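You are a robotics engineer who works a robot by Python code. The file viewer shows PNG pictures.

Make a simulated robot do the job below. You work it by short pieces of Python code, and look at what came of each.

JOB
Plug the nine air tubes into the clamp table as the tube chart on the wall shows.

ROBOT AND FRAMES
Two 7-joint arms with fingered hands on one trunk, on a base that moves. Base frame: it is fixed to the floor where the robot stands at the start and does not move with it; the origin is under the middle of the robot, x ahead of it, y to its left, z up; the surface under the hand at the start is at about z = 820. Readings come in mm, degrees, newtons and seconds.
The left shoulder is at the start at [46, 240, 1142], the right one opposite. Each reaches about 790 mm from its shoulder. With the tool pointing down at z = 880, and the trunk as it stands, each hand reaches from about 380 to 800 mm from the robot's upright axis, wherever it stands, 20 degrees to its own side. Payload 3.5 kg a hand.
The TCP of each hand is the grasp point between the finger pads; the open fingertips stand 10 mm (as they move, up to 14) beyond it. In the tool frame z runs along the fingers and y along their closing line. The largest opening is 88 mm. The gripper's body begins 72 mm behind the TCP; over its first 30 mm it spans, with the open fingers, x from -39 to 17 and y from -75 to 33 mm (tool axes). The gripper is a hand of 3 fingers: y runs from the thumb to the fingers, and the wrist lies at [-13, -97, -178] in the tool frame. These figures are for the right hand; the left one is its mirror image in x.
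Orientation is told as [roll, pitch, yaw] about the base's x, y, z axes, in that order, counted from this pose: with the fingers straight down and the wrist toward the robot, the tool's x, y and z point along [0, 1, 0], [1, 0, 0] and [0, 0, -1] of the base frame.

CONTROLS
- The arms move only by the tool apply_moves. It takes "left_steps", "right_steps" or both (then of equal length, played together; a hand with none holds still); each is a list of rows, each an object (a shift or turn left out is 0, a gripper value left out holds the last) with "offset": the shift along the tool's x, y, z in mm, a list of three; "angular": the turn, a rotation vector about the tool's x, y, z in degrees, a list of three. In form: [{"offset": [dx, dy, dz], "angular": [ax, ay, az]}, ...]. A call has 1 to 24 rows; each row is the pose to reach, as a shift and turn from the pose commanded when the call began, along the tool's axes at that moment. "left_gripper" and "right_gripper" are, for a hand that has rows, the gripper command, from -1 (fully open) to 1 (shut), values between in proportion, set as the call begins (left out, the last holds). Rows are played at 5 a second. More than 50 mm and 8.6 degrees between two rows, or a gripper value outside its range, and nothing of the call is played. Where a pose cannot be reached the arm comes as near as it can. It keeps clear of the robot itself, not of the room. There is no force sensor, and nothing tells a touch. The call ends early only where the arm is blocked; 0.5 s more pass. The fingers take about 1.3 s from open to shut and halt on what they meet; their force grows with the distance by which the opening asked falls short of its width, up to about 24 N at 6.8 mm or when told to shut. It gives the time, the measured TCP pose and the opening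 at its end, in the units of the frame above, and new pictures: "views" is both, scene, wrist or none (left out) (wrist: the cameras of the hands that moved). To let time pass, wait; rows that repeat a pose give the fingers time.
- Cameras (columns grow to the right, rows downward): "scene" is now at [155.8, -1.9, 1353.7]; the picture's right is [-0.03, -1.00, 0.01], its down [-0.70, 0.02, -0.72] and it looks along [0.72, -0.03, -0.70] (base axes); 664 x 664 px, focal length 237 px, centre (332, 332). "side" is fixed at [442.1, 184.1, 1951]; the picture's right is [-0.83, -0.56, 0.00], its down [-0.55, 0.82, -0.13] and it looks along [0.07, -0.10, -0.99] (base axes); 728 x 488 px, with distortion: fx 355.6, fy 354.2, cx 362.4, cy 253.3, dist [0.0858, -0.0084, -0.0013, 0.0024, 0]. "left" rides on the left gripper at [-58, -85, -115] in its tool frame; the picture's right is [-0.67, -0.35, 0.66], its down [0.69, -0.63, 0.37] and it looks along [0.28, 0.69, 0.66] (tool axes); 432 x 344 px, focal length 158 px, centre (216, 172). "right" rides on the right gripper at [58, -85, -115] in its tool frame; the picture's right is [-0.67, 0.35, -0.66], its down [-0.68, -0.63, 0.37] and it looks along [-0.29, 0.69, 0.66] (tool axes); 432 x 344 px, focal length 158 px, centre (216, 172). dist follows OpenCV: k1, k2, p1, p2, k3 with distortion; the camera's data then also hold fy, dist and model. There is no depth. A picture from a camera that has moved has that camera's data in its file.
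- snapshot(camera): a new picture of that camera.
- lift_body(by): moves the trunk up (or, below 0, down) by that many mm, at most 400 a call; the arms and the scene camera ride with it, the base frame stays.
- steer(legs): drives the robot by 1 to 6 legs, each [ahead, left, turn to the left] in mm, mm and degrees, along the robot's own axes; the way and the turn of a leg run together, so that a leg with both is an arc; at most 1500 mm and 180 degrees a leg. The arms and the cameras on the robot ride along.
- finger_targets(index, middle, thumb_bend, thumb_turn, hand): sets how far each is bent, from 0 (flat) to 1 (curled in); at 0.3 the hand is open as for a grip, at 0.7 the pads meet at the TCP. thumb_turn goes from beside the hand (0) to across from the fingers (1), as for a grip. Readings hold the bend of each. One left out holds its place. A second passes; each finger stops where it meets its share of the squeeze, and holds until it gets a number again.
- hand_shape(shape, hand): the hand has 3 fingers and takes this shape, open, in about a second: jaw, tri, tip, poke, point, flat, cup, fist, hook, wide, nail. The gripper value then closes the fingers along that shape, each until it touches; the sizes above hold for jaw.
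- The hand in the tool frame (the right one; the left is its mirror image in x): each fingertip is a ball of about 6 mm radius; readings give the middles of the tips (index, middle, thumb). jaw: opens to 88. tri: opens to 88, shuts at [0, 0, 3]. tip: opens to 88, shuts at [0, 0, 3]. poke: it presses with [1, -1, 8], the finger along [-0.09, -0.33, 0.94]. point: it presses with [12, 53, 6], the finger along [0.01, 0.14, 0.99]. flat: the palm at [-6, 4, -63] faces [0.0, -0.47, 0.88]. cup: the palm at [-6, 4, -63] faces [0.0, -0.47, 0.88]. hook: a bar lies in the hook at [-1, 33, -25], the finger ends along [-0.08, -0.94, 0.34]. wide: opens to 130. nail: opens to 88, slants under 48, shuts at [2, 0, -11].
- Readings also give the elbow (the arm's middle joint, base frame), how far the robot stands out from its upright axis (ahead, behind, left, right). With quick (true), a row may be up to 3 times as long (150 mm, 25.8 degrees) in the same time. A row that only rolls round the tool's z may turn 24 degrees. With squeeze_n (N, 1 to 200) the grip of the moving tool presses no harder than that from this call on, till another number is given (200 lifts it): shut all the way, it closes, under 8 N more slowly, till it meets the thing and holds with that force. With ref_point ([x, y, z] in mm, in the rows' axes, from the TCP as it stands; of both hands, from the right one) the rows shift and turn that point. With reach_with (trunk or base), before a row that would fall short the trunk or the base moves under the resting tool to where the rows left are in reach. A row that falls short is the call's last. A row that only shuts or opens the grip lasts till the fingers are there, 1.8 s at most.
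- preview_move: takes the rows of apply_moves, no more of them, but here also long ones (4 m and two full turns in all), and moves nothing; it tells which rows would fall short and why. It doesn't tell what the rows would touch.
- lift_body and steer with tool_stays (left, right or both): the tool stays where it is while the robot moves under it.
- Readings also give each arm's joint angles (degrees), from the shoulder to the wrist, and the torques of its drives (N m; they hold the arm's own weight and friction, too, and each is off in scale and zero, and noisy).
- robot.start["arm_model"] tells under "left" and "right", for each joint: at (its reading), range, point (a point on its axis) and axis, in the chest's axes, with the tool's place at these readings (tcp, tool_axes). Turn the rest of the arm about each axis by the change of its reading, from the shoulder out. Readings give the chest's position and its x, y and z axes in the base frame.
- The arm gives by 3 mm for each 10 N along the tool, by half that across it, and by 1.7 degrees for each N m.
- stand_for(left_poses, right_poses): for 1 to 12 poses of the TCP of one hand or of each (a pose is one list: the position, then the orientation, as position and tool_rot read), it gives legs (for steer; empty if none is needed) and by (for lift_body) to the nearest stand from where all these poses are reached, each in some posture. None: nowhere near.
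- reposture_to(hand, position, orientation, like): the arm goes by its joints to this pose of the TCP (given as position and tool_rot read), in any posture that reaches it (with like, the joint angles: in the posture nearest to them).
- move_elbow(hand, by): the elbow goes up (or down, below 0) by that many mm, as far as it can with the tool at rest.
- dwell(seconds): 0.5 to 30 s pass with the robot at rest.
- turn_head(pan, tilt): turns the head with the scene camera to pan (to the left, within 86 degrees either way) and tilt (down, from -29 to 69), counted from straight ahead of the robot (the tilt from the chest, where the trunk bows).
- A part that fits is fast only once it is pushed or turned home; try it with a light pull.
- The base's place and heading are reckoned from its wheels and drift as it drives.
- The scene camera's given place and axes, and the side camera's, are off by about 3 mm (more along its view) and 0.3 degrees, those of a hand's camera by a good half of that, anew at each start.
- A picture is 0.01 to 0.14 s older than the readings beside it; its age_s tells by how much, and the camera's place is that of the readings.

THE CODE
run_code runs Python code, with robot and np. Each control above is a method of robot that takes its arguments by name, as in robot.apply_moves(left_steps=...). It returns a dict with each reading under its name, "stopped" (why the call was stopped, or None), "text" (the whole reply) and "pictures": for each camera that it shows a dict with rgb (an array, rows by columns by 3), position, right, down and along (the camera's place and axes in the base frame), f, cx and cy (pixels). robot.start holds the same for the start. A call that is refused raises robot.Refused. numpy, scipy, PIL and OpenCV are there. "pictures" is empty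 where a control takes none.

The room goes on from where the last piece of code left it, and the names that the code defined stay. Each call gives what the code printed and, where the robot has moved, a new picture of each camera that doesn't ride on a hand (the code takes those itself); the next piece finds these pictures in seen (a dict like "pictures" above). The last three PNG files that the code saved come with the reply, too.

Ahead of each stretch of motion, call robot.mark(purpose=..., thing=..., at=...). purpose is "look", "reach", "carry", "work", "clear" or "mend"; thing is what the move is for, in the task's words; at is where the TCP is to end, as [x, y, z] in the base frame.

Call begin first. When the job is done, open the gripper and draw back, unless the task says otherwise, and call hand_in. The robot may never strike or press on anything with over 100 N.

Request:
begin()

```text
The code runs in /workdir/runs/start0.
time_s: 0.0
left_position: [329.6, 475.7, 1094.3]
left_tool_rot: [0.0, -0.1, 0.0]
left_opening: 87.4
left_shape: jaw
left_bend: [0.3, 0.3, 0.3, 0.97]
left_fingertips: [[-4.3, 49.0, 2.4], [9.6, 49.5, 3.0], [0.7, -50.1, 0.9]]
left_joint angles: [-21.0, 76.1, 64.1, 121.8, 124.1, -109.2, 50.8]
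left_joint torques: [1.09, 10.15, 4.02, 0.84, -0.22, 0.25, -0.19]
left_elbow: [6.3, 537.7, 1103.5]
right_position: [469.4, -232.7, 1167.6]
right_tool_rot: [-0.1, 0.1, 0.0]
right_opening: 87.8
right_shape: jaw
right_bend: [0.3, 0.3, 0.3, 0.97]
right_fingertips: [[5.2, 48.6, 2.0], [-8.6, 49.1, 2.1], [-0.1, -50.0, 1.0]]
right_joint angles: [91.7, 80.9, -44.3, 118.3, 121.5, -114.1, 96.6]
right_joint torques: [9.46, 2.96, 4.87, -1.69, -0.3, 0.07, 0.02]
right_elbow: [239.8, -477.4, 1234.6]
trunk travel left (down, up): [-221.0, 234.0]
robot x, y, heading: [1.6, -3.8, -0.2]
stands out: [533.0, 230.0, 597.0, 543.0]
chest position: [17.4, -0.3, 1143.1]
chest axes: [[0.9892, -0.0001, -0.1465], [0.0, 1.0, -0.0006], [0.1465, 0.0006, 0.9892]]
head pan, tilt: [-1.8, 35.6]
at 0 s; pictures: scene, side
```

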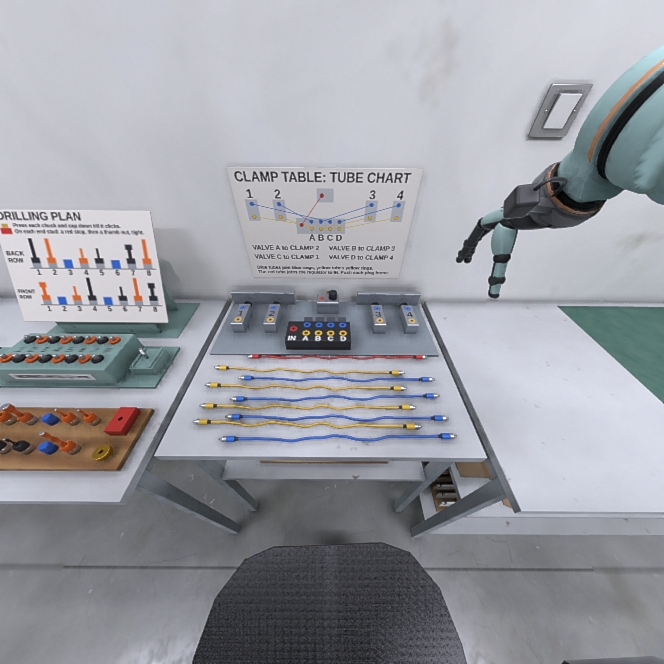

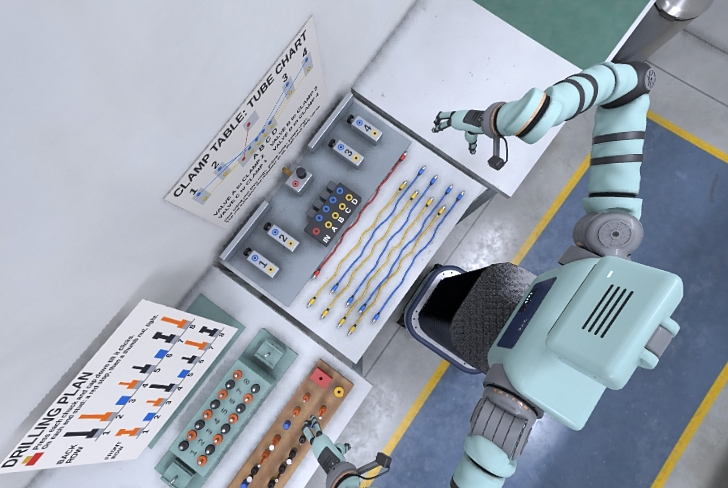

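```python
from PIL import Image
import cv2, os
print(robot.start.keys())
for k,v in robot.start.items():
    if k not in('pictures','text'): print(k,v)
P=robot.start['pictures']
for k,v in P.items():
    print(k,{a:b for a,b in v.items() if a!='rgb'})
def crop(rgb,x0,y0,x1,y1,s,name):
    im=Image.fromarray(np.asarray(rgb).astype(np.uint8)).crop((x0,y0,x1,y1)).resize((int((x1-x0)*s),int((y1-y0)*s)),Image.LANCZOS)
    im.save(name)
crop(P['scene']['rgb'],215,155,435,290,5,'a.png')
crop(P['scene']['rgb'],180,280,480,460,4.5,'b.png')
crop(P['side']['rgb'],210,80,490,360,4.5,'c.png')
```

```text
dict_keys(['stopped', 'text', 'time_s', 'left_position', 'left_tool_rot', 'left_opening', 'left_shape', 'left_bend', 'left_fingertips', 'left_joint angles', 'left_joint torques', 'left_elbow', 'right_position', 'right_tool_rot', 'right_opening', 'right_shape', 'right_bend', 'right_fingertips', 'right_joint angles', 'right_joint torques', 'right_elbow', 'trunk travel left (down, up)', 'robot x, y, heading', 'stands out', 'chest position', 'chest axes', 'head pan, tilt', 'pictures', 'arm_model'])
stopped None
time_s 0.0
left_position [329.6, 475.7, 1094.3]
left_tool_rot [0.0, -0.1, 0.0]
left_opening 87.4
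left_shape jaw
left_bend [0.3, 0.3, 0.3, 0.97]
left_fingertips [[-4.3, 49.0, 2.4], [9.6, 49.5, 3.0], [0.7, -50.1, 0.9]]
left_joint angles [-21.0, 76.1, 64.1, 121.8, 124.1, -109.2, 50.8]
left_joint torques [1.09, 10.15, 4.02, 0.84, -0.22, 0.25, -0.19]
left_elbow [6.3, 537.7, 1103.5]
right_position [469.4, -232.7, 1167.6]
right_tool_rot [-0.1, 0.1, 0.0]
right_opening 87.8
right_shape jaw
right_bend [0.3, 0.3, 0.3, 0.97]
right_fingertips [[5.2, 48.6, 2.0], [-8.6, 49.1, 2.1], [-0.1, -50.0, 1.0]]
right_joint angles [91.7, 80.9, -44.3, 118.3, 121.5, -114.1, 96.6]
right_joint torques [9.46, 2.96, 4.87, -1.69, -0.3, 0.07, 0.02]
right_elbow [239.8, -477.4, 1234.6]
trunk travel left (down, up) [-221.0, 234.0]
robot x, y, heading [1.6, -3.8, -0.2]
stands out [533.0, 230.0, 597.0, 543.0]
chest position [17.4, -0.3, 1143.1]
chest axes [[0.9892, -0.0001, -0.1465], [0.0, 1.0, -0.0006], [0.1465, 0.0006, 0.9892]]
head pan, tilt [-1.8, 35.6]
arm_model {'left': {'at': [-21.01, 76.09, 64.1, 121.76, 124.06, -109.2, 50.76], 'range': [[-66.0, 170.0], [-23.0, 147.0], [-147.0, 147.0], [2.0, 144.0], [-164.0, 164.0], [-164.0, 164.0], [-172.0, 172.0]], 'point': [[37.6, 172.3, 1.1], [30.4, 239.3, 2.3], [13.7, 326.1, -16.4], [-5.5, 536.6, -40.5], [62.3, 539.7, 27.2], [194.0, 487.2, 160.2], [233.2, 487.2, 121.6]], 'axis': [[0.0007, -0.9552, -0.2961], [0.9342, 0.1062, -0.3406], [0.1848, -0.9607, 0.2073], [0.7071, -0.0165, -0.7069], [-0.6776, 0.27, -0.6841], [-0.8269, -0.5476, -0.1282], [-0.7132, -0.0005, 0.701]], 'slides': [False, False, False, False, False, False, False], 'tcp': [316.1, 474.6, -1.4], 'tool_axes': [[0.0001, 1.0, 0.0009], [0.989, -0.0003, 0.1477], [0.1477, 0.0009, -0.989]]}, 'right': {'at': [91.74, 80.88, -44.32, 118.27, 121.51, -114.12, 96.63], 'range': [[-66.0, 170.0], [-23.0, 147.0],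 [-147.0, 147.0], [2.0, 144.0], [-164.0, 164.0], [-164.0, 164.0], [-172.0, 172.0]], 'point': [[37.6, -173.7, 0.8], [57.5, -235.1, 20.4], [97.4, -312.1, 45.6], [208.1, -477.0, 121.8], [257.1, -413.5, 174.5], [319.6, -247.2, 253.5], [358.8, -247.3, 215.0]], 'axis': [[-0.0005, -0.9555, 0.2949], [0.0323, -0.2948, -0.955], [0.4425, -0.8525, 0.2781], [-0.6637, -0.1028, 0.7409], [0.3216, 0.8551, 0.4067], [0.9598, 0.0991, 0.2626], [0.713, -0.0003, -0.7012]], 'slides': [False, False, False, False, False, False, False], 'tcp': [441.6, -234.6, 92.0], 'tool_axes': [[0.0008, 1.0, 0.0003], [0.9891, -0.0008, 0.1475], [0.1475, 0.0002, -0.9891]]}}
scene {'position': array([ 155.8,   -1.9, 1353.7]), 'right': array([-0.0307, -0.9995,  0.0052]), 'down': array([-0.6952,  0.0176, -0.7186]), 'along': array([ 0.7182, -0.0257, -0.6954]), 'f': 237.4, 'cx': 332.0, 'cy': 332.0, 'age_s': 0.04}
right {'position': array([ 384.1, -173. , 1284.6]), 'right': array([ 0.3488, -0.6691,  0.6562]), 'down': array([-0.6291, -0.6861, -0.3653]), 'along': array([ 0.6946, -0.2855, -0.6603]), 'f': 157.9, 'cx': 216.0, 'cy': 172.0, 'age_s': 0.039}
left {'position': array([ 245.7,  418.6, 1208.7]), 'right': array([-0.3493, -0.6693, -0.6556]), 'down': array([-0.6282,  0.6866, -0.3661]), 'along': array([ 0.6952,  0.284 , -0.6604]), 'f': 157.9, 'cx': 216.0, 'cy': 172.0, 'age_s': 0.045}
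side {'position': array([ 442.1,  184.1, 1951. ]), 'right': array([-0.829 , -0.5592,  0.    ]), 'down': array([-0.5548,  0.8224, -0.1258]), 'along': array([ 0.0704, -0.1043, -0.992 ]), 'f': 355.6, 'cx': 362.4, 'cy': 253.3, 'fy': 354.2, 'dist': array([ 0.0858, -0.0084, -0.0013,  0.0024,  0.    ]), 'model': 'radial', 'age_s': 0.059}
at 0 s; pictures: a.png, b.png, c.png
```

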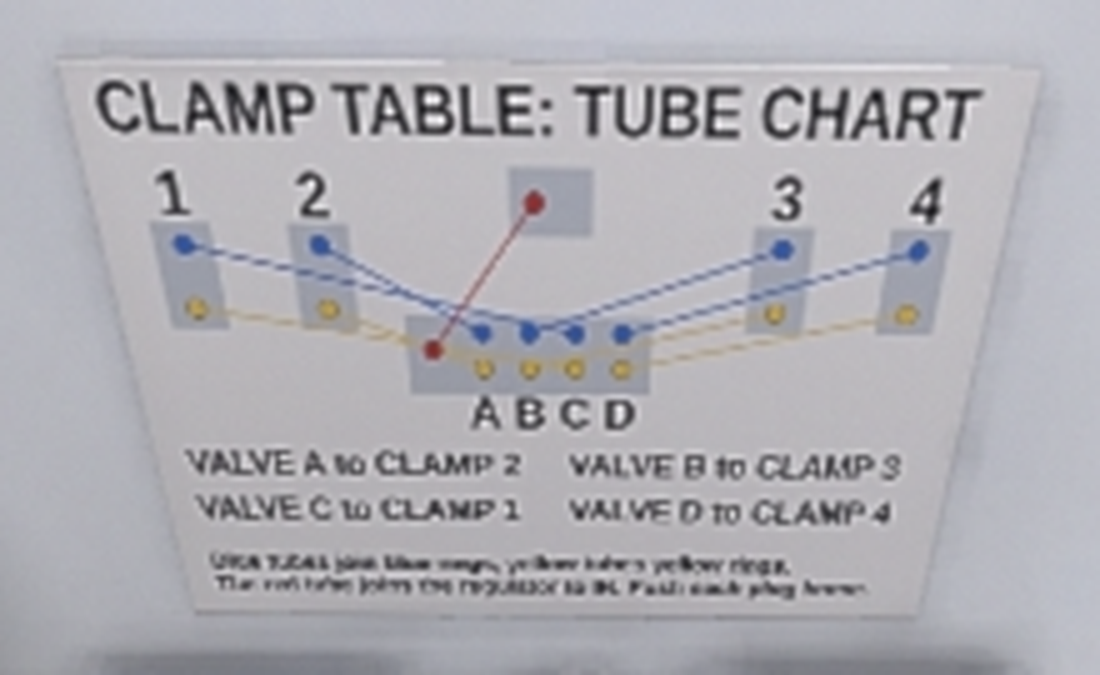

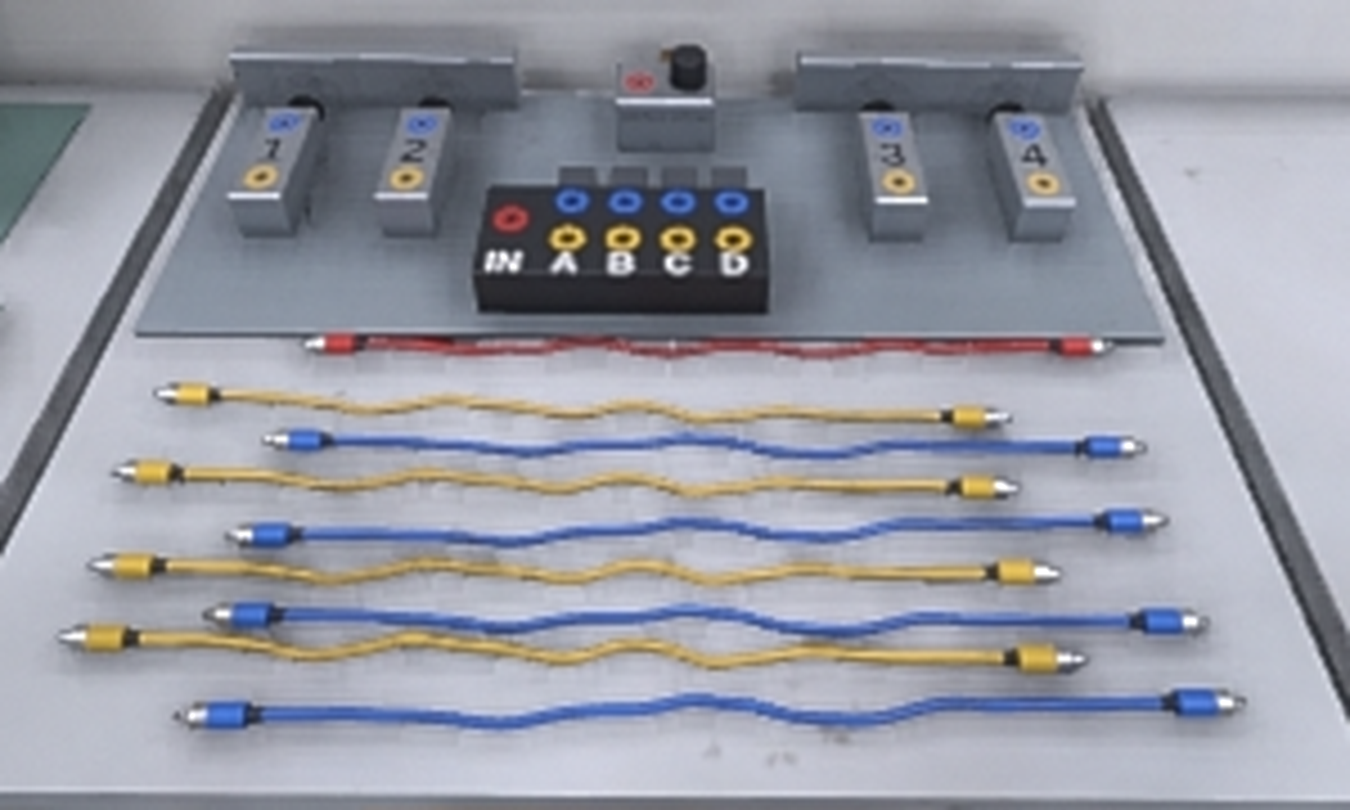

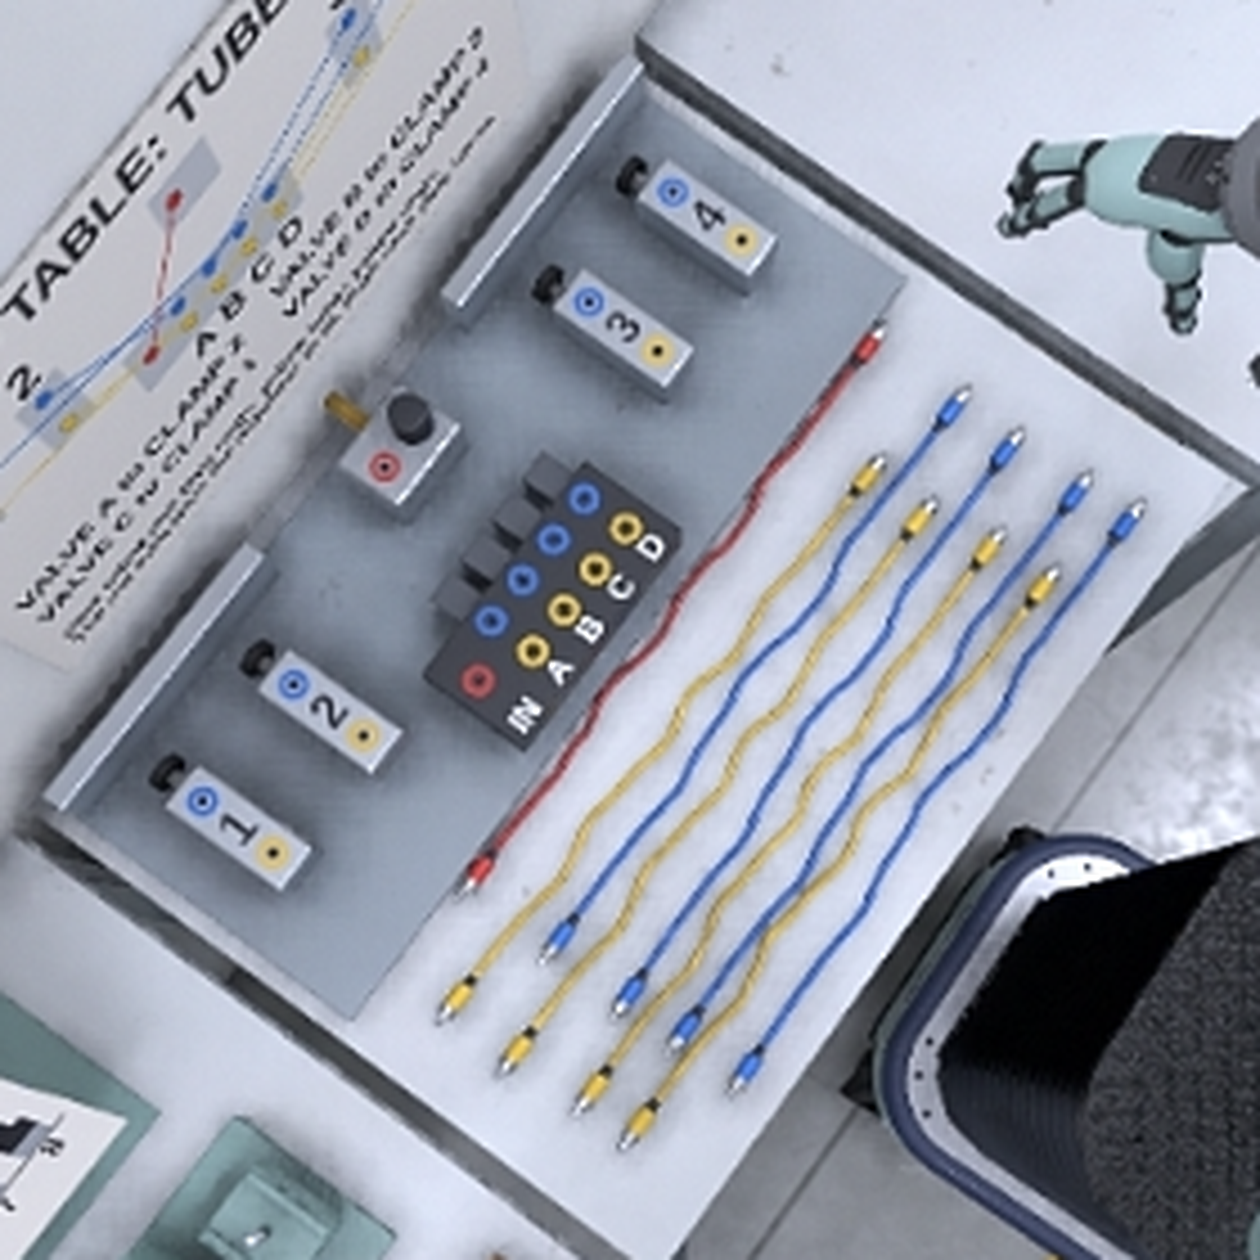

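```python
crop(P['right']['rgb'],0,0,432,344,3,'a.png')
crop(P['left']['rgb'],0,0,432,344,3,'b.png')
def ray(cam,u,v):
    fx=cam['f']; fy=cam.get('fy',fx)
    if 'dist' in cam:
        K=np.array([[fx,0,cam['cx']],[0,fy,cam['cy']],[0,0,1]])
        p=cv2.undistortPoints(np.array([[[u,v]]],float),K,np.array(cam['dist']))[0,0]
    else: p=np.array([(u-cam['cx'])/fx,(v-cam['cy'])/fy])
    d=p[0]*np.array(cam['right'])+p[1]*np.array(cam['down'])+np.array(cam['along'])
    return np.array(cam['position'],float),d/np.linalg.norm(d)
def proj(cam,X):
    X=np.atleast_2d(np.array(X,float))-np.array(cam['position'])
    c=np.stack([X@np.array(cam['right']),X@np.array(cam['down']),X@np.array(cam['along'])],1)
    fx=cam['f']; fy=cam.get('fy',fx)
    x=c[:,0]/c[:,2]; y=c[:,1]/c[:,2]
    if 'dist' in cam:
        k1,k2,p1,p2,k3=cam['dist']; r2=x*x+y*y; k=1+k1*r2+k2*r2*r2+k3*r2**3
        x,y=x*k+2*p1*x*y+p2*(r2+2*x*x), y*k+p1*(r2+2*y*y)+2*p2*x*y
    return np.stack([fx*x+cam['cx'],fy*y+cam['cy']],1)
def onz(cam,u,v,z):
    o,d=ray(cam,u,v); return o+d*(z-o[2])/d[2]
def tri(rays):
    A=np.zeros((3,3));b=np.zeros(3)
    for o,d in rays:
        M=np.eye(3)-np.outer(d,d);A+=M;b+=M@o
    X=np.linalg.solve(A,b)
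    return X,[np.linalg.norm(np.cross(X-o,d)) for o,d in rays]
np.set_printoptions(precision=1,suppress=True,linewidth=160)
sc=lambda u,v:(180+u/4.5,280+v/4.5)
sd=lambda u,v:(210+u/4.5,80+v/4.5)
pts={'1b':((285,123),(203,801)),'1y':((260,177),(272,853)),'2b':((421,124),(293,684)),'2y':((405,178),(363,736)),
'3b':((887,128),(589,302)),'3y':((898,182),(657,351)),'4b':((1024,129),(673,191)),'4y':((1043,183),(741,240)),
'R':((639,81),(384,467)),'IN':((510,218),(479,680)),'Ab':((571,201),(491,620)),'Bb':((625,201),(522,579)),'Cb':((678,202),(553,539)),'Db':((731,202),(584,498)),
'Ay':((567,238),(533,651)),'By':((622,238),(564,609)),'Cy':((678,239),(595,569)),'Dy':((733,239),(626,528)),
'rL':((341,343),(481,871)),'rR':((1079,346),(867,349)),'y1L':((192,394),(458,998)),'y1R':((970,417),(864,478)),'b1L':((304,439),(560,938)),'b1R':((1103,446),(952,410)),
'y2L':((153,472),(518,1050)),'y2R':((976,487),(919,520)),'b2L':((270,535),(629,992)),'b2R':((1126,520),(1005,451)),
'y3L':((133,566),(595,1088)),'y3R':((1018,572),(988,549)),'b3L':((251,614),(685,1029)),'b3R':((1162,621),(1075,494)),
'y4L':((105,637),(642,1122)),'y4R':((1036,658),(1043,587)),'b4L':((228,714),(746,1069)),'b4R':((1196,702),(1126,522))}
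G={}
for k,(a,b) in pts.items():
    u,v=sc(*a);u2,v2=sd(*b)
    X,e=tri([ray(P['scene'],u,v),ray(P['side'],u2,v2)])
    X2,e2=tri([ray(P['scene'],u-.5,v-.5),ray(P['side'],u2-.5,v2-.5)])
    G[k]=X
    print(k,X,np.array(e),X2,np.array(e2))
```

```text
1b [781.1 266.3 868.7] [1.3 1.3] [782.2 266.7 870.4] [2.4 2.4]
1y [722.  269.4 868.2] [1.5 1.5] [723.2 269.8 869.7] [2.6 2.6]
2b [778.4 167.2 868.1] [1.6 1.6] [779.7 167.7 869.6] [2.6 2.6]
2y [718.1 169.6 868.3] [1.2 1.2] [719.5 170.2 869.6] [2.3 2.3]
3b [ 765.7 -172.5  867.6] [0.9 0.9] [ 767.6 -171.8  868.4] [1.7 1.7]
3y [ 706.2 -170.   867.4] [0.8 0.8] [ 708.2 -169.5  867.9] [1.6 1.6]
4b [ 762.4 -272.7  867.3] [1. 1.] [ 764.5 -272.1  868. ] [1.7 1.7]
4y [ 702.4 -269.9  867.5] [0.7 0.7] [ 704.6 -269.6  867.9] [1.4 1.4]
R [812.1   8.2 879.2] [1.1 1.1] [813.6   8.9 880.5] [2. 2.]
IN [674.8  93.6 869.3] [1.3 1.3] [676.4  94.2 870.3] [2.3 2.3]
Ab [692.5  54.2 867.5] [1.4 1.4] [694.1  54.8 868.5] [2.3 2.3]
Bb [691.4  18.  867.5] [1. 1.] [693.2  18.7 868.4] [2. 2.]
Cb [690.  -17.6 867. ] [0.9 0.9] [691.8 -17.  867.8] [1.8 1.8]
Db [688.6 -53.6 867.5] [1. 1.] [690.5 -53.  868.2] [1.9 1.9]
Ay [656.2  55.5 867.9] [0.9 0.9] [657.9  56.1 868.7] [1.9 1.9]
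By [655.2  19.5 868. ] [1.2 1.2] [657.   20.1 868.8] [2.1 2.1]
Cy [653.7 -16.5 867.4] [0.7 0.7] [655.6 -15.9 868. ] [1.6 1.6]
Dy [652.3 -52.4 868. ] [0.8 0.8] [654.2 -51.8 868.5] [1.7 1.7]
rL [604.6 200.5 827.8] [0.4 0.4] [606.1 201.  828.9] [1.5 1.5]
rR [ 590.  -270.8  827.1] [0.5 0.5] [ 592.4 -270.8  826.5] [0.1 0.1]
y1L [566.5 282.5 828. ] [1.2 1.2] [568.  282.9 829.1] [2.3 2.3]
y1R [ 538.9 -189.9  823.9] [0.2 0.2] [ 541.2 -189.9  823.2] [0.5 0.5]
b1L [532.1 208.2 826.5] [0.4 0.4] [533.7 208.6 827.3] [1.4 1.4]
b1R [ 513.9 -264.5  827. ] [1.4 1.4] [ 516.3 -264.8  826. ] [2. 2.]
y2L [511.6 288.6 827. ] [1.2 1.2] [513.1 289.  828.1] [2.3 2.3]
y2R [ 488.7 -183.2  826.4] [1.4 1.4] [ 491.  -183.4  825.4] [2.1 2.1]
b2L [470.6 212.8 824.4] [1.1 1.1] [472.2 213.2 825.2] [2.1 2.1]
b2R [ 465.5 -261.5  825.7] [0.4 0.4] [ 467.9 -262.   824.2] [1. 1.]
y3L [452.8 280.3 826.8] [1.3 1.3] [454.2 280.6 827.7] [2.3 2.3]
y3R [ 436.  -193.5  825.6] [0.8 0.8] [ 438.3 -193.8  824.1] [1.5 1.5]
b3L [424.3 211.7 824.9] [0.5 0.5] [425.8 212.1 825.5] [1.5 1.5]
b3R [ 406.7 -261.7  825.3] [1.1 1.1] [ 408.9 -262.5  823.2] [1.6 1.6]
y4L [413.1 280.9 827.5] [1.2 1.2] [414.5 281.2 828.3] [2.2 2.2]
y4R [ 388.5 -190.7  826.9] [1.4 1.4] [ 390.6 -191.2  824.9] [2. 2.]
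b4L [374.  210.6 822.6] [0.3 0.3] [375.5 211.  823.1] [1.3 1.3]
b4R [ 365.4 -264.5  824.1] [1.3 1.3] [ 367.5 -265.6  821.6] [1.7 1.7]
at 0 s; pictures: a.png, b.png
```

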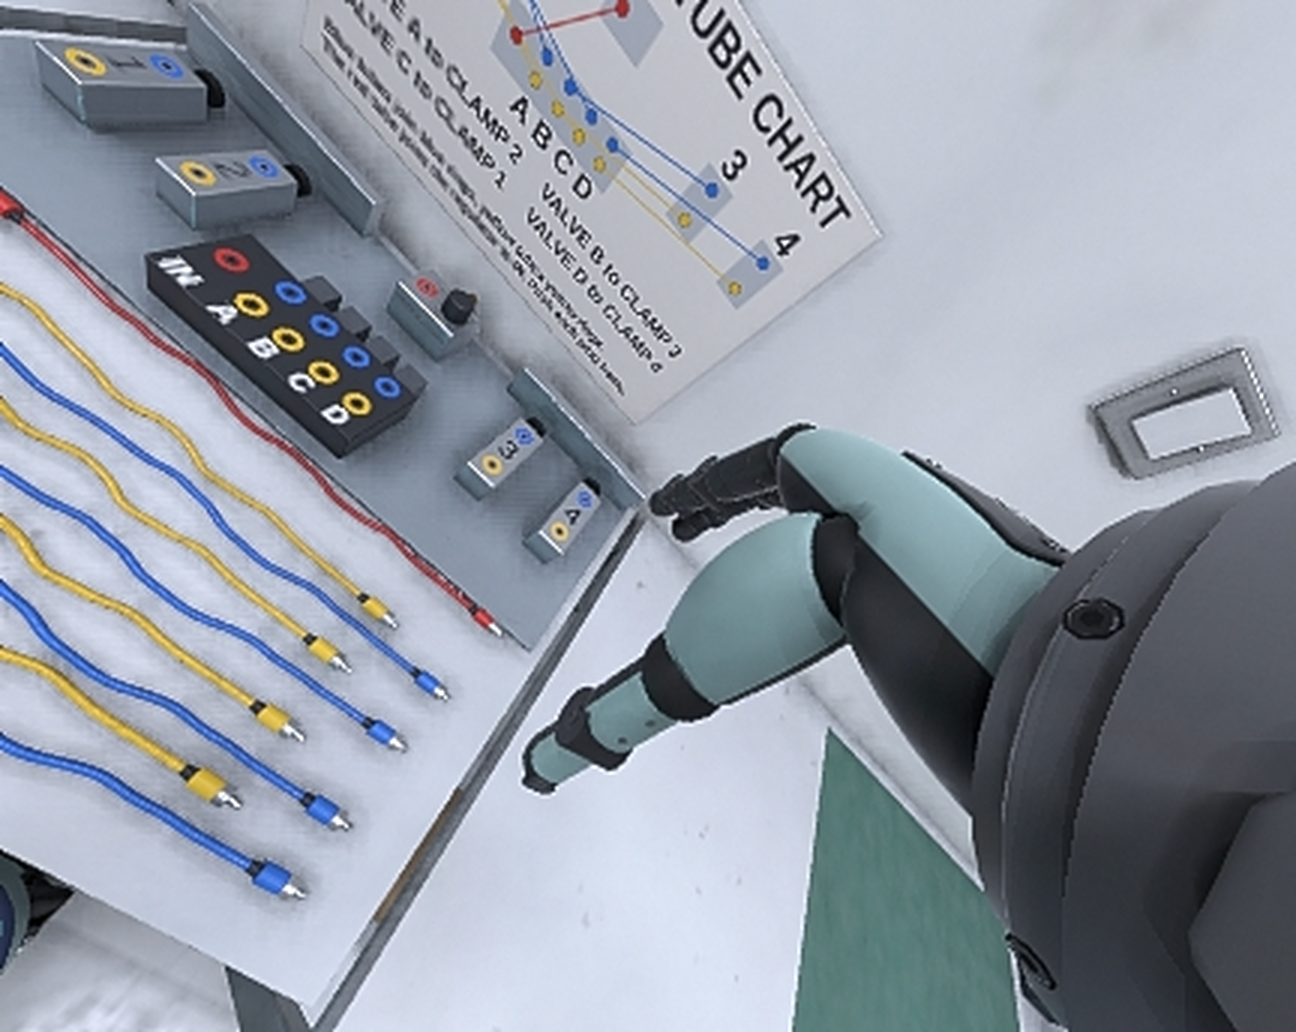

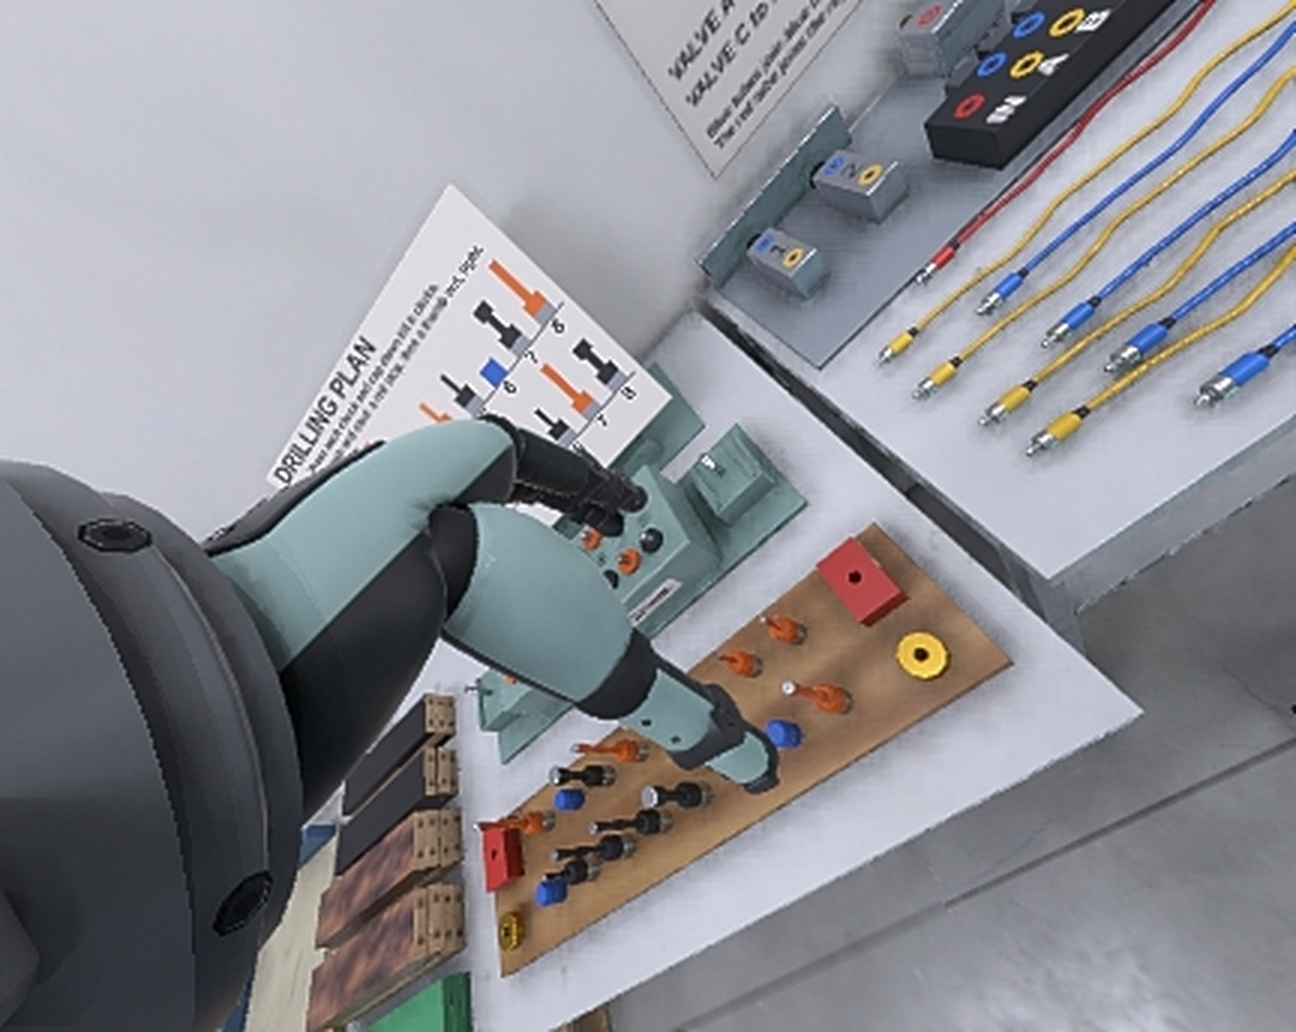

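```python
from scipy.spatial.transform import Rotation as Rot, Slerp
from scipy.optimize import least_squares
R0=np.array([[0,1,0],[1,0,0],[0,0,-1.]]).T
def rpy2R(r): return Rot.from_euler('xyz',r,degrees=True).as_matrix()@R0
def R2rpy(R): return Rot.from_matrix(R@R0.T).as_euler('xyz',degrees=True)
def Rx(a): return Rot.from_euler('x',a,degrees=True).as_matrix()
def Ry(a): return Rot.from_euler('y',a,degrees=True).as_matrix()
def Rz(a): return Rot.from_euler('z',a,degrees=True).as_matrix()
SG={'left':1,'right':-1}
def Rpick(h,a,yaw=0): return Rz(yaw)@Rx(SG[h]*a)@R0
def Rins(h,a,yaw): return Rz(SG[h]*yaw)@Rx(SG[h]*(a-90))@R0
print(Rpick('left',30)[:,2]*10,Rins('left',30,0)[:,2]*10,Rins('left',30,50)[:,2]*10)
AM=robot.start['arm_model']
def fk(h,q):
    m=AM[h]; R=np.eye(3); t=np.zeros(3); pts=[]
    for i in range(7):
        p=np.array(m['point'][i]); ax=np.array(m['axis'][i]); ax=ax/np.linalg.norm(ax)
        pts.append(R@p+t)
        Ri=Rot.from_rotvec(ax*np.radians(q[i]-m['at'][i])).as_matrix()
        t=t+R@(p-Ri@p); R=R@Ri
    return R@np.array(m['tcp'])+t, R@np.array(m['tool_axes']).T, np.array(pts)
def chest(r): return np.array(r['chest position']),np.array(r['chest axes']).T
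cp,cR=chest(robot.start)
for h in SG:
    p,R,pts=fk(h,robot.start[h+'_joint angles']); print(h,cR@p+cp,R2rpy(cR@R)); print(pts@cR.T+cp)
# robot base & table
for name,(u,v),z in [('base front',(405,315),250),('knee',(452,290),650),('table corner L',(357,363),820),('table corner R',(488,187),820)]:
    print(name,onz(P['side'],u,v,z))
for u,v in [(156,457),(486,458),(211,353),(438,355)]: print(onz(P['scene'],u,v,820))
def pose(p,R): return [float(x) for x in list(p)+list(R2rpy(R))]
for a in (30,45):
  for yaw in (20,50,80):
    L=[pose(G[k]+[0,0,14],Rins('left',a,yaw)) for k in ('IN','1b','2b','Bb','Db','Dy')]+[pose(G[k],Rpick('left',a)) for k in ('rL','b1L')]
    Rr=[pose(G[k]+[0,0,14],Rins('right',a,yaw)) for k in ('R','4b','3b','Ab','Cb','Ay')]+[pose(G[k],Rpick('right',a)) for k in ('rR','b1R')]
    r=robot.stand_for(left_poses=L,right_poses=Rr); print(a,yaw,r['text'] if isinstance(r,dict) else r)
    L+=[pose(G[k],Rpick('left',a)) for k in ('y4L','b4L')];Rr+=[pose(G[k],Rpick('right',a)) for k in ('y4R','b4R')]
    r=robot.stand_for(left_poses=L,right_poses=Rr); print('   all',r['text'] if isinstance(r,dict) else r)
```

```text
[ 0.   5.  -8.7] [ 0.  -8.7 -5. ] [ 6.6 -5.6 -5. ]
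left [ 329.9  473.9 1095.2] [-0.  -0.1 -0. ]
[[  54.8  172.  1138.6]
 [  47.8  239.  1140.8]
 [  28.6  325.8 1124.7]
 [   6.1  536.3 1103.6]
 [  83.1  539.3 1160.6]
 [ 232.8  486.7 1272.9]
 [ 265.9  486.7 1229. ]]
right [ 467.6 -235.  1169.4] [-0.  -0.1 -0. ]
[[  54.7 -174.  1138.5]
 [  77.3 -235.4 1155. ]
 [ 120.4 -312.4 1174.1]
 [ 241.  -477.3 1233.3]
 [ 297.2 -413.8 1278.2]
 [ 370.6 -247.4 1347. ]
 [ 403.8 -247.6 1303.2]]
base front [232.8 136.7 250. ]
knee [191.  -22.3 650. ]
table corner L [346.  356.6 820. ]
table corner R [ 307.2 -341.4  820. ]
[341.5 356.9 820. ]
[ 319.5 -332.4  820. ]
[626.9 338.2 820. ]
[ 601.6 -331.   820. ]
30 20 legs: [[75.0, -75.0, 0.0]]
by: -200.0
   all legs: None
by: None
30 50 legs: [[75.0, 0.0, 0.0]]
by: -100.0
   all legs: [[150.0, 75.0, 0.0]]
by: 100.0
30 80 legs: [[75.0, 0.0, 0.0]]
by: -100.0
   all legs: None
by: None
45 20 legs: [[150.0, 75.0, 0.0]]
by: 0.0
   all legs: [[150.0, 75.0, 0.0]]
by: 100.0
45 50 legs: [[75.0, 0.0, 0.0]]
by: -100.0
   all legs: None
by: None
45 80 legs: [[150.0, 0.0, 0.0]]
by: 0.0
   all legs: None
by: None
at 0 s; pictures: scene, side
```

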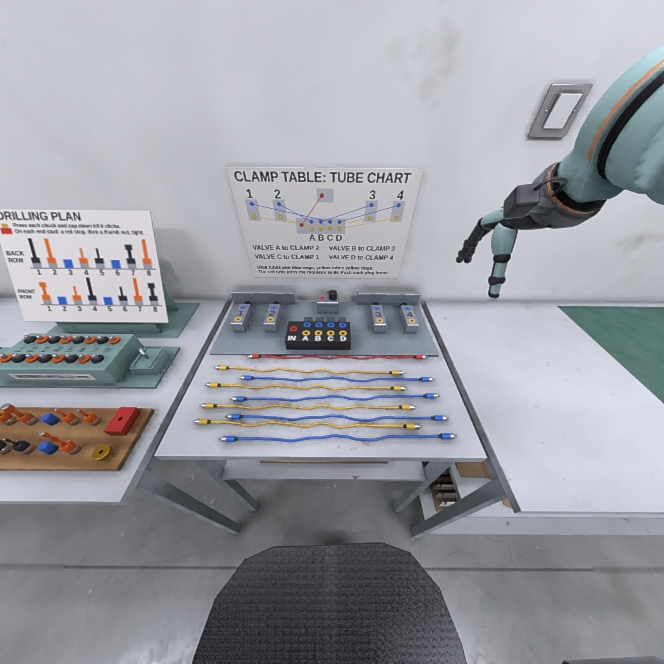

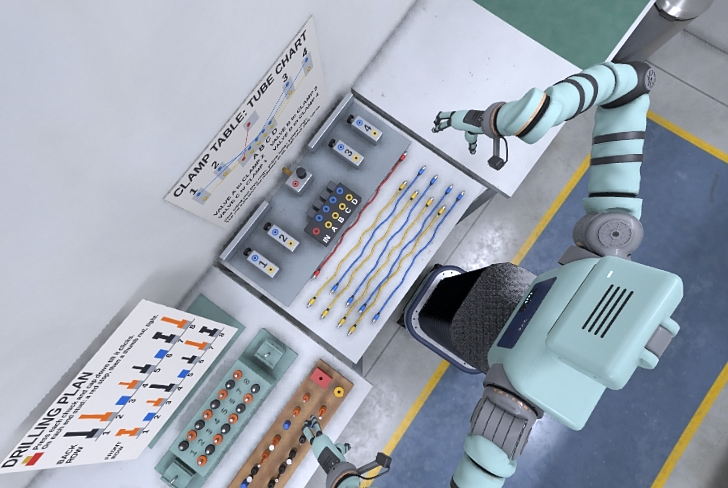

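```python
def rod(ax,th):
    x,y,z=ax;c=np.cos(th);s=np.sin(th);C=1-c
    return np.array([[c+x*x*C,x*y*C-z*s,x*z*C+y*s],[y*x*C+z*s,c+y*y*C,y*z*C-x*s],[z*x*C-y*s,z*y*C+x*s,c+z*z*C]])
MM={h:dict(p=np.array(AM[h]['point']),a=np.array(AM[h]['axis'])/np.linalg.norm(AM[h]['axis'],axis=1)[:,None],at=np.array(AM[h]['at']),rng=np.array(AM[h]['range']),tcp=np.array(AM[h]['tcp']),R=np.array(AM[h]['tool_axes']).T) for h in SG}
def fkj(h,q):
    m=MM[h];R=np.eye(3);t=np.zeros(3);pts=np.zeros((7,3));axs=np.zeros((7,3))
    for i in range(7):
        p=m['p'][i];pts[i]=R@p+t;axs[i]=R@m['a'][i]
        Ri=rod(m['a'][i],np.radians(q[i]-m['at'][i]));t=t+R@(p-Ri@p);R=R@Ri
    return R@m['tcp']+t,R@m['R'],pts,axs
def ik(h,p,R,cp,cR,q0,it=80,center=0.05):
    p=cR.T@(np.array(p)-cp);R=cR.T@R;q=np.array(q0,float);m=MM[h];lo,hi=m['rng'].T
    for k in range(it):
        pp,RR,pts,axs=fkj(h,q)
        e=np.r_[p-pp,200*Rot.from_matrix(R@RR.T).as_rotvec()]
        J=np.r_[np.cross(axs,pp-pts).T,200*axs.T]
        Ji=J.T@np.linalg.inv(J@J.T+25*np.eye(6))
        u=(q-(lo+hi)/2)/((hi-lo)/2)
        dq=Ji@e
        if k<it-10: dq=dq+(np.eye(7)-Ji@J)@(-center*u**3*3)
        s=np.abs(dq).max()
        if s>0.3:dq*=0.3/s
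        q=np.clip(q+np.degrees(dq),lo+1,hi-1)
    pp,RR,pts,axs=fkj(h,q)
    err=np.linalg.norm(np.r_[p-pp,200*Rot.from_matrix(R@RR.T).as_rotvec()])
    return q,err,pts@cR.T+cp
q0={h:np.array(robot.start[h+'_joint angles']) for h in SG}
for dx,dz in [(75,-100),(100,0),(50,-100)]:
  print('stand',dx,dz)
  c=cp+[dx,0,dz]
  for h,ks,ins in [('left',('rL','b2L','y4L','b4L'),('IN','1b','Db','Dy')),('right',('rR','b2R','y4R','b4R'),('R','4b','Ab','Ay'))]:
    for k in ks:
      q,e,pts=ik(h,G[k],Rpick(h,30),c,cR,q0[h]); print(h,k,round(e,1),q,pts[3],pts[5])
    for k in ins:
      q,e,pts=ik(h,G[k]+[0,0,14],Rins(h,30,50),c,cR,q0[h]); print(h,k,round(e,1),q,pts[3],pts[5])
```

```text
stand 75 -100
left rL 151.3 [-65.  146.   67.7 107.2  82.9 -90.6 107.5] [ 326.1  420.8 1161.9] [ 508.2  230.1 1047.8]
left b2L 78.6 [ -65.   146.    66.9  134.4   87.4 -108.4  132. ] [ 326.1  421.  1161.6] [ 386.5  181.4 1015. ]
left y4L 46.3 [ -55.1  146.    47.8  143.    76.9 -101.5  133.7] [ 315.9  418.1 1183.8] [346.8 209.7 988.4]
left b4L 135.6 [ -65.   146.    66.6  143.    99.  -126.6  158.9] [ 326.1  421.1 1161.5] [ 343.9  176.7 1011.6]
left IN 0.0 [ 34.   -1.  -10.  112.2   7.8 -86.6 114.1] [287.3 209.2 776.8] [489.7 122.4 961.3]
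left 1b 0.0 [ 43.6  18.8   7.5  88.   28.9 -67.5  95. ] [343.1 307.9 824.9] [595.9 295.2 960.6]
left Db 372.8 [ -65.   146.    85.9  109.1   69.8 -103.9  171. ] [ 325.   417.  1170.2] [ 489.  184. 1133.]
left Dy 354.5 [ -65.   146.    86.   114.5   73.5 -108.8  171. ] [ 325.   416.9 1170.3] [ 466.8  171.5 1123.5]
right rR 0.0 [  76.8   65.5  -74.2  118.4   76.  -113.3   99.6] [ 368.6 -446.7 1038.9] [ 493.1 -192.9  987.3]
right b2R 11.7 [  89.    70.9  -94.   143.    85.5 -126.1  131.1] [ 360.  -453.1 1085.8] [ 377.6 -184.8  984.3]
right y4R 60.9 [ 127.6   35.9 -124.4  143.    96.5 -106.9  165.8] [ 415.1 -253.9 1210. ] [331.7 -96.  984.8]
right b4R 149.9 [ 107.8   68.8 -122.6  143.    89.6 -134.7  162.7] [ 366.8 -430.6 1141.6] [ 371.4 -204.9  963.8]
right R 0.0 [ 63.7  -4.8  -8.8  63.1  -5.8 -66.1 124.2] [ 389.1 -155.2  882.4] [627.1 -20.6 971. ]
right 4b 0.0 [ 40.4  19.7   7.2  93.   30.5 -69.8  96.7] [ 329.  -318.3  815.7] [ 577.4 -301.5  959.2]
right Ab 0.0 [ 46.1 -12.2 -21.2  89.8  -9.1 -84.8 130.7] [ 317.9 -136.7  816.6] [507.5  25.4 959.4]
right Ay 0.0 [ 40.4 -13.9 -24.8  97.6 -10.3 -89.1 130.5] [ 292.9 -133.4  801. ] [471.1  26.7 959.7]
stand 100 0
left rL 0.0 [  41.3   32.3  -42.8  108.6   46.8 -130.1   84.8] [351.2 356.6 931.4] [507.7 122.5 988.2]
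left b2L 0.0 [   4.1    5.6  -26.   133.3    5.5 -122.8   45.1] [159.5 255.6 836.3] [373.7 134.9 984.8]
left y4L 21.3 [  -9.4   16.   -19.3  143.    11.1 -116.8   42. ] [ 87.3 313.4 853.1] [323.4 202.8 973.6]
left b4L 17.2 [ -16.7    5.   -36.7  143.   -11.9 -113.2   39.7] [ 45.5 246.3 856. ] [280.8 128.2 970.9]
left IN 0.0 [ 20.   -1.  -14.7 108.3  -4.5 -66.6 112.7] [243.7 218.5 848.2] [489.7 122.4 961.3]
left 1b 0.0 [ 32.9  15.    6.2  85.8  22.3 -51.6  89.1] [318.5 300.5 886.2] [595.9 295.2 960.6]
left Db 0.0 [ 32.  -12.5 -26.1  87.3 -22.7 -69.9 132.9] [286.6 145.4 878.7] [503.5 -24.8 959.5]
left Dy 0.0 [ 25.3 -12.9 -30.1  94.9 -24.  -72.8 132.2] [256.  147.2 866. ] [467.1 -23.6 959.9]
right rR 0.0 [  45.6   53.1  -53.7  115.7   54.1 -118.    91.4] [ 347. -440. 1001.] [ 493.1 -192.9  987.3]
right b2R 0.0 [  13.3   37.   -34.1  137.9   39.5 -138.2   82.4] [ 213.6 -405.9  890.4] [ 368.7 -183.5  985.9]
right y4R 49.5 [ 109.1   19.1 -132.6  143.    89.7 -115.9  171. ] [ 475.9 -199.3 1191.4] [ 293.2 -112.3  987.4]
right b4R 72.4 [  76.6   54.6 -120.3  143.    88.1 -159.   171. ] [ 414.2 -414.5 1093.6] [ 306.5 -188.2  953. ]
right R 0.0 [ 52.4  -8.  -10.2  61.6 -19.2 -54.  126.8] [ 375.  -154.3  936.6] [627.1 -20.6 971. ]
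right 4b 0.0 [ 29.4  16.3   5.1  90.6  23.3 -53.1  91.1] [ 301.5 -312.1  879.4] [ 577.4 -301.5  959.3]
right Ab 0.0 [ 33.  -12.7 -25.8  86.  -22.9 -69.6 133.3] [ 290.4 -145.8  881.1] [507.5  25.4 959.4]
right Ay 0.0 [ 26.5 -13.3 -29.9  93.3 -24.3 -72.7 133. ] [ 260.6 -146.4  868.6] [471.1  26.7 959.7]
stand 50 -100
left rL 170.4 [-65.  146.   67.3 102.1  82.5 -87.3 103.6] [ 301.1  420.9 1161.8] [ 502.2  245.8 1054.9]
left b2L 84.3 [ -65.   146.    66.9  129.5   85.6 -104.3  126.4] [ 301.1  421.  1161.6] [ 385.5  187.  1017.9]
left y4L 10.8 [-56.  146.   49.2 143.   76.2 -97.7 128.5] [ 292.   418.4 1181.6] [321.5 207.1 989.2]
left b4L 107.1 [ -65.   146.    66.8  143.    95.3 -121.5  151.5] [ 301.1  421.  1161.6] [ 318.9  176.4 1012.1]
left IN 0.0 [ 37.5  -0.1  -8.5 106.4   7.8 -83.6 113.8] [279.3 210.6 786.6] [489.7 122.4 961.3]
left 1b 0.0 [ 47.7  19.6   6.7  80.3  27.9 -63.2  93.6] [335.  306.4 840.9] [595.9 295.2 960.6]
left Db 386.3 [ -65.   146.    85.7  105.4   67.4 -100.4  171. ] [ 300.   417.  1170.1] [ 478.7  194.2 1138.8]
left Dy 365.8 [ -65.   146.    86.   110.8   70.8 -105.4  171. ] [ 300.   416.9 1170.2] [ 457.1  179.8 1130.2]
right rR 0.0 [  75.8   62.9  -71.6  112.3   74.2 -111.1   94.4] [ 350.4 -438.7 1029.7] [ 493.1 -192.9  987.3]
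right b2R 0.0 [  86.    70.5  -89.3  139.8   83.7 -123.6  124.4] [ 335.  -454.3 1076.4] [ 368.6 -183.6  985.9]
right y4R 32.9 [ 122.6   41.6 -121.4  143.    96.  -110.9  159.2] [ 394.4 -288.2 1192. ] [ 314.6 -105.1  985.3]
right b4R 113.1 [ 101.1   70.9 -113.3  143.    88.9 -133.2  153.5] [ 336.8 -443.2 1121.6] [ 348.7 -200.7  967.9]
right R 0.0 [ 69.4  -4.1  -7.1  52.4  -7.7 -59.8 124.6] [ 378.9 -151.3  908.2] [627.1 -20.6 971. ]
right 4b 0.0 [ 44.3  20.3   6.5  85.8  29.5 -65.8  95.3] [ 321.1 -316.3  830. ] [ 577.4 -301.5  959.2]
right Ab 0.0 [ 50.2 -11.3 -19.   83.7  -8.8 -81.3 130.8] [ 309.4 -137.4  829.6] [507.5  25.4 959.4]
right Ay 0.0 [ 44.4 -12.8 -22.4  92.2  -9.4 -86.3 130.8] [ 285.6 -135.3  811.8] [471.1  26.7 959.7]
at 0 s; pictures: none, as the robot has not moved
```

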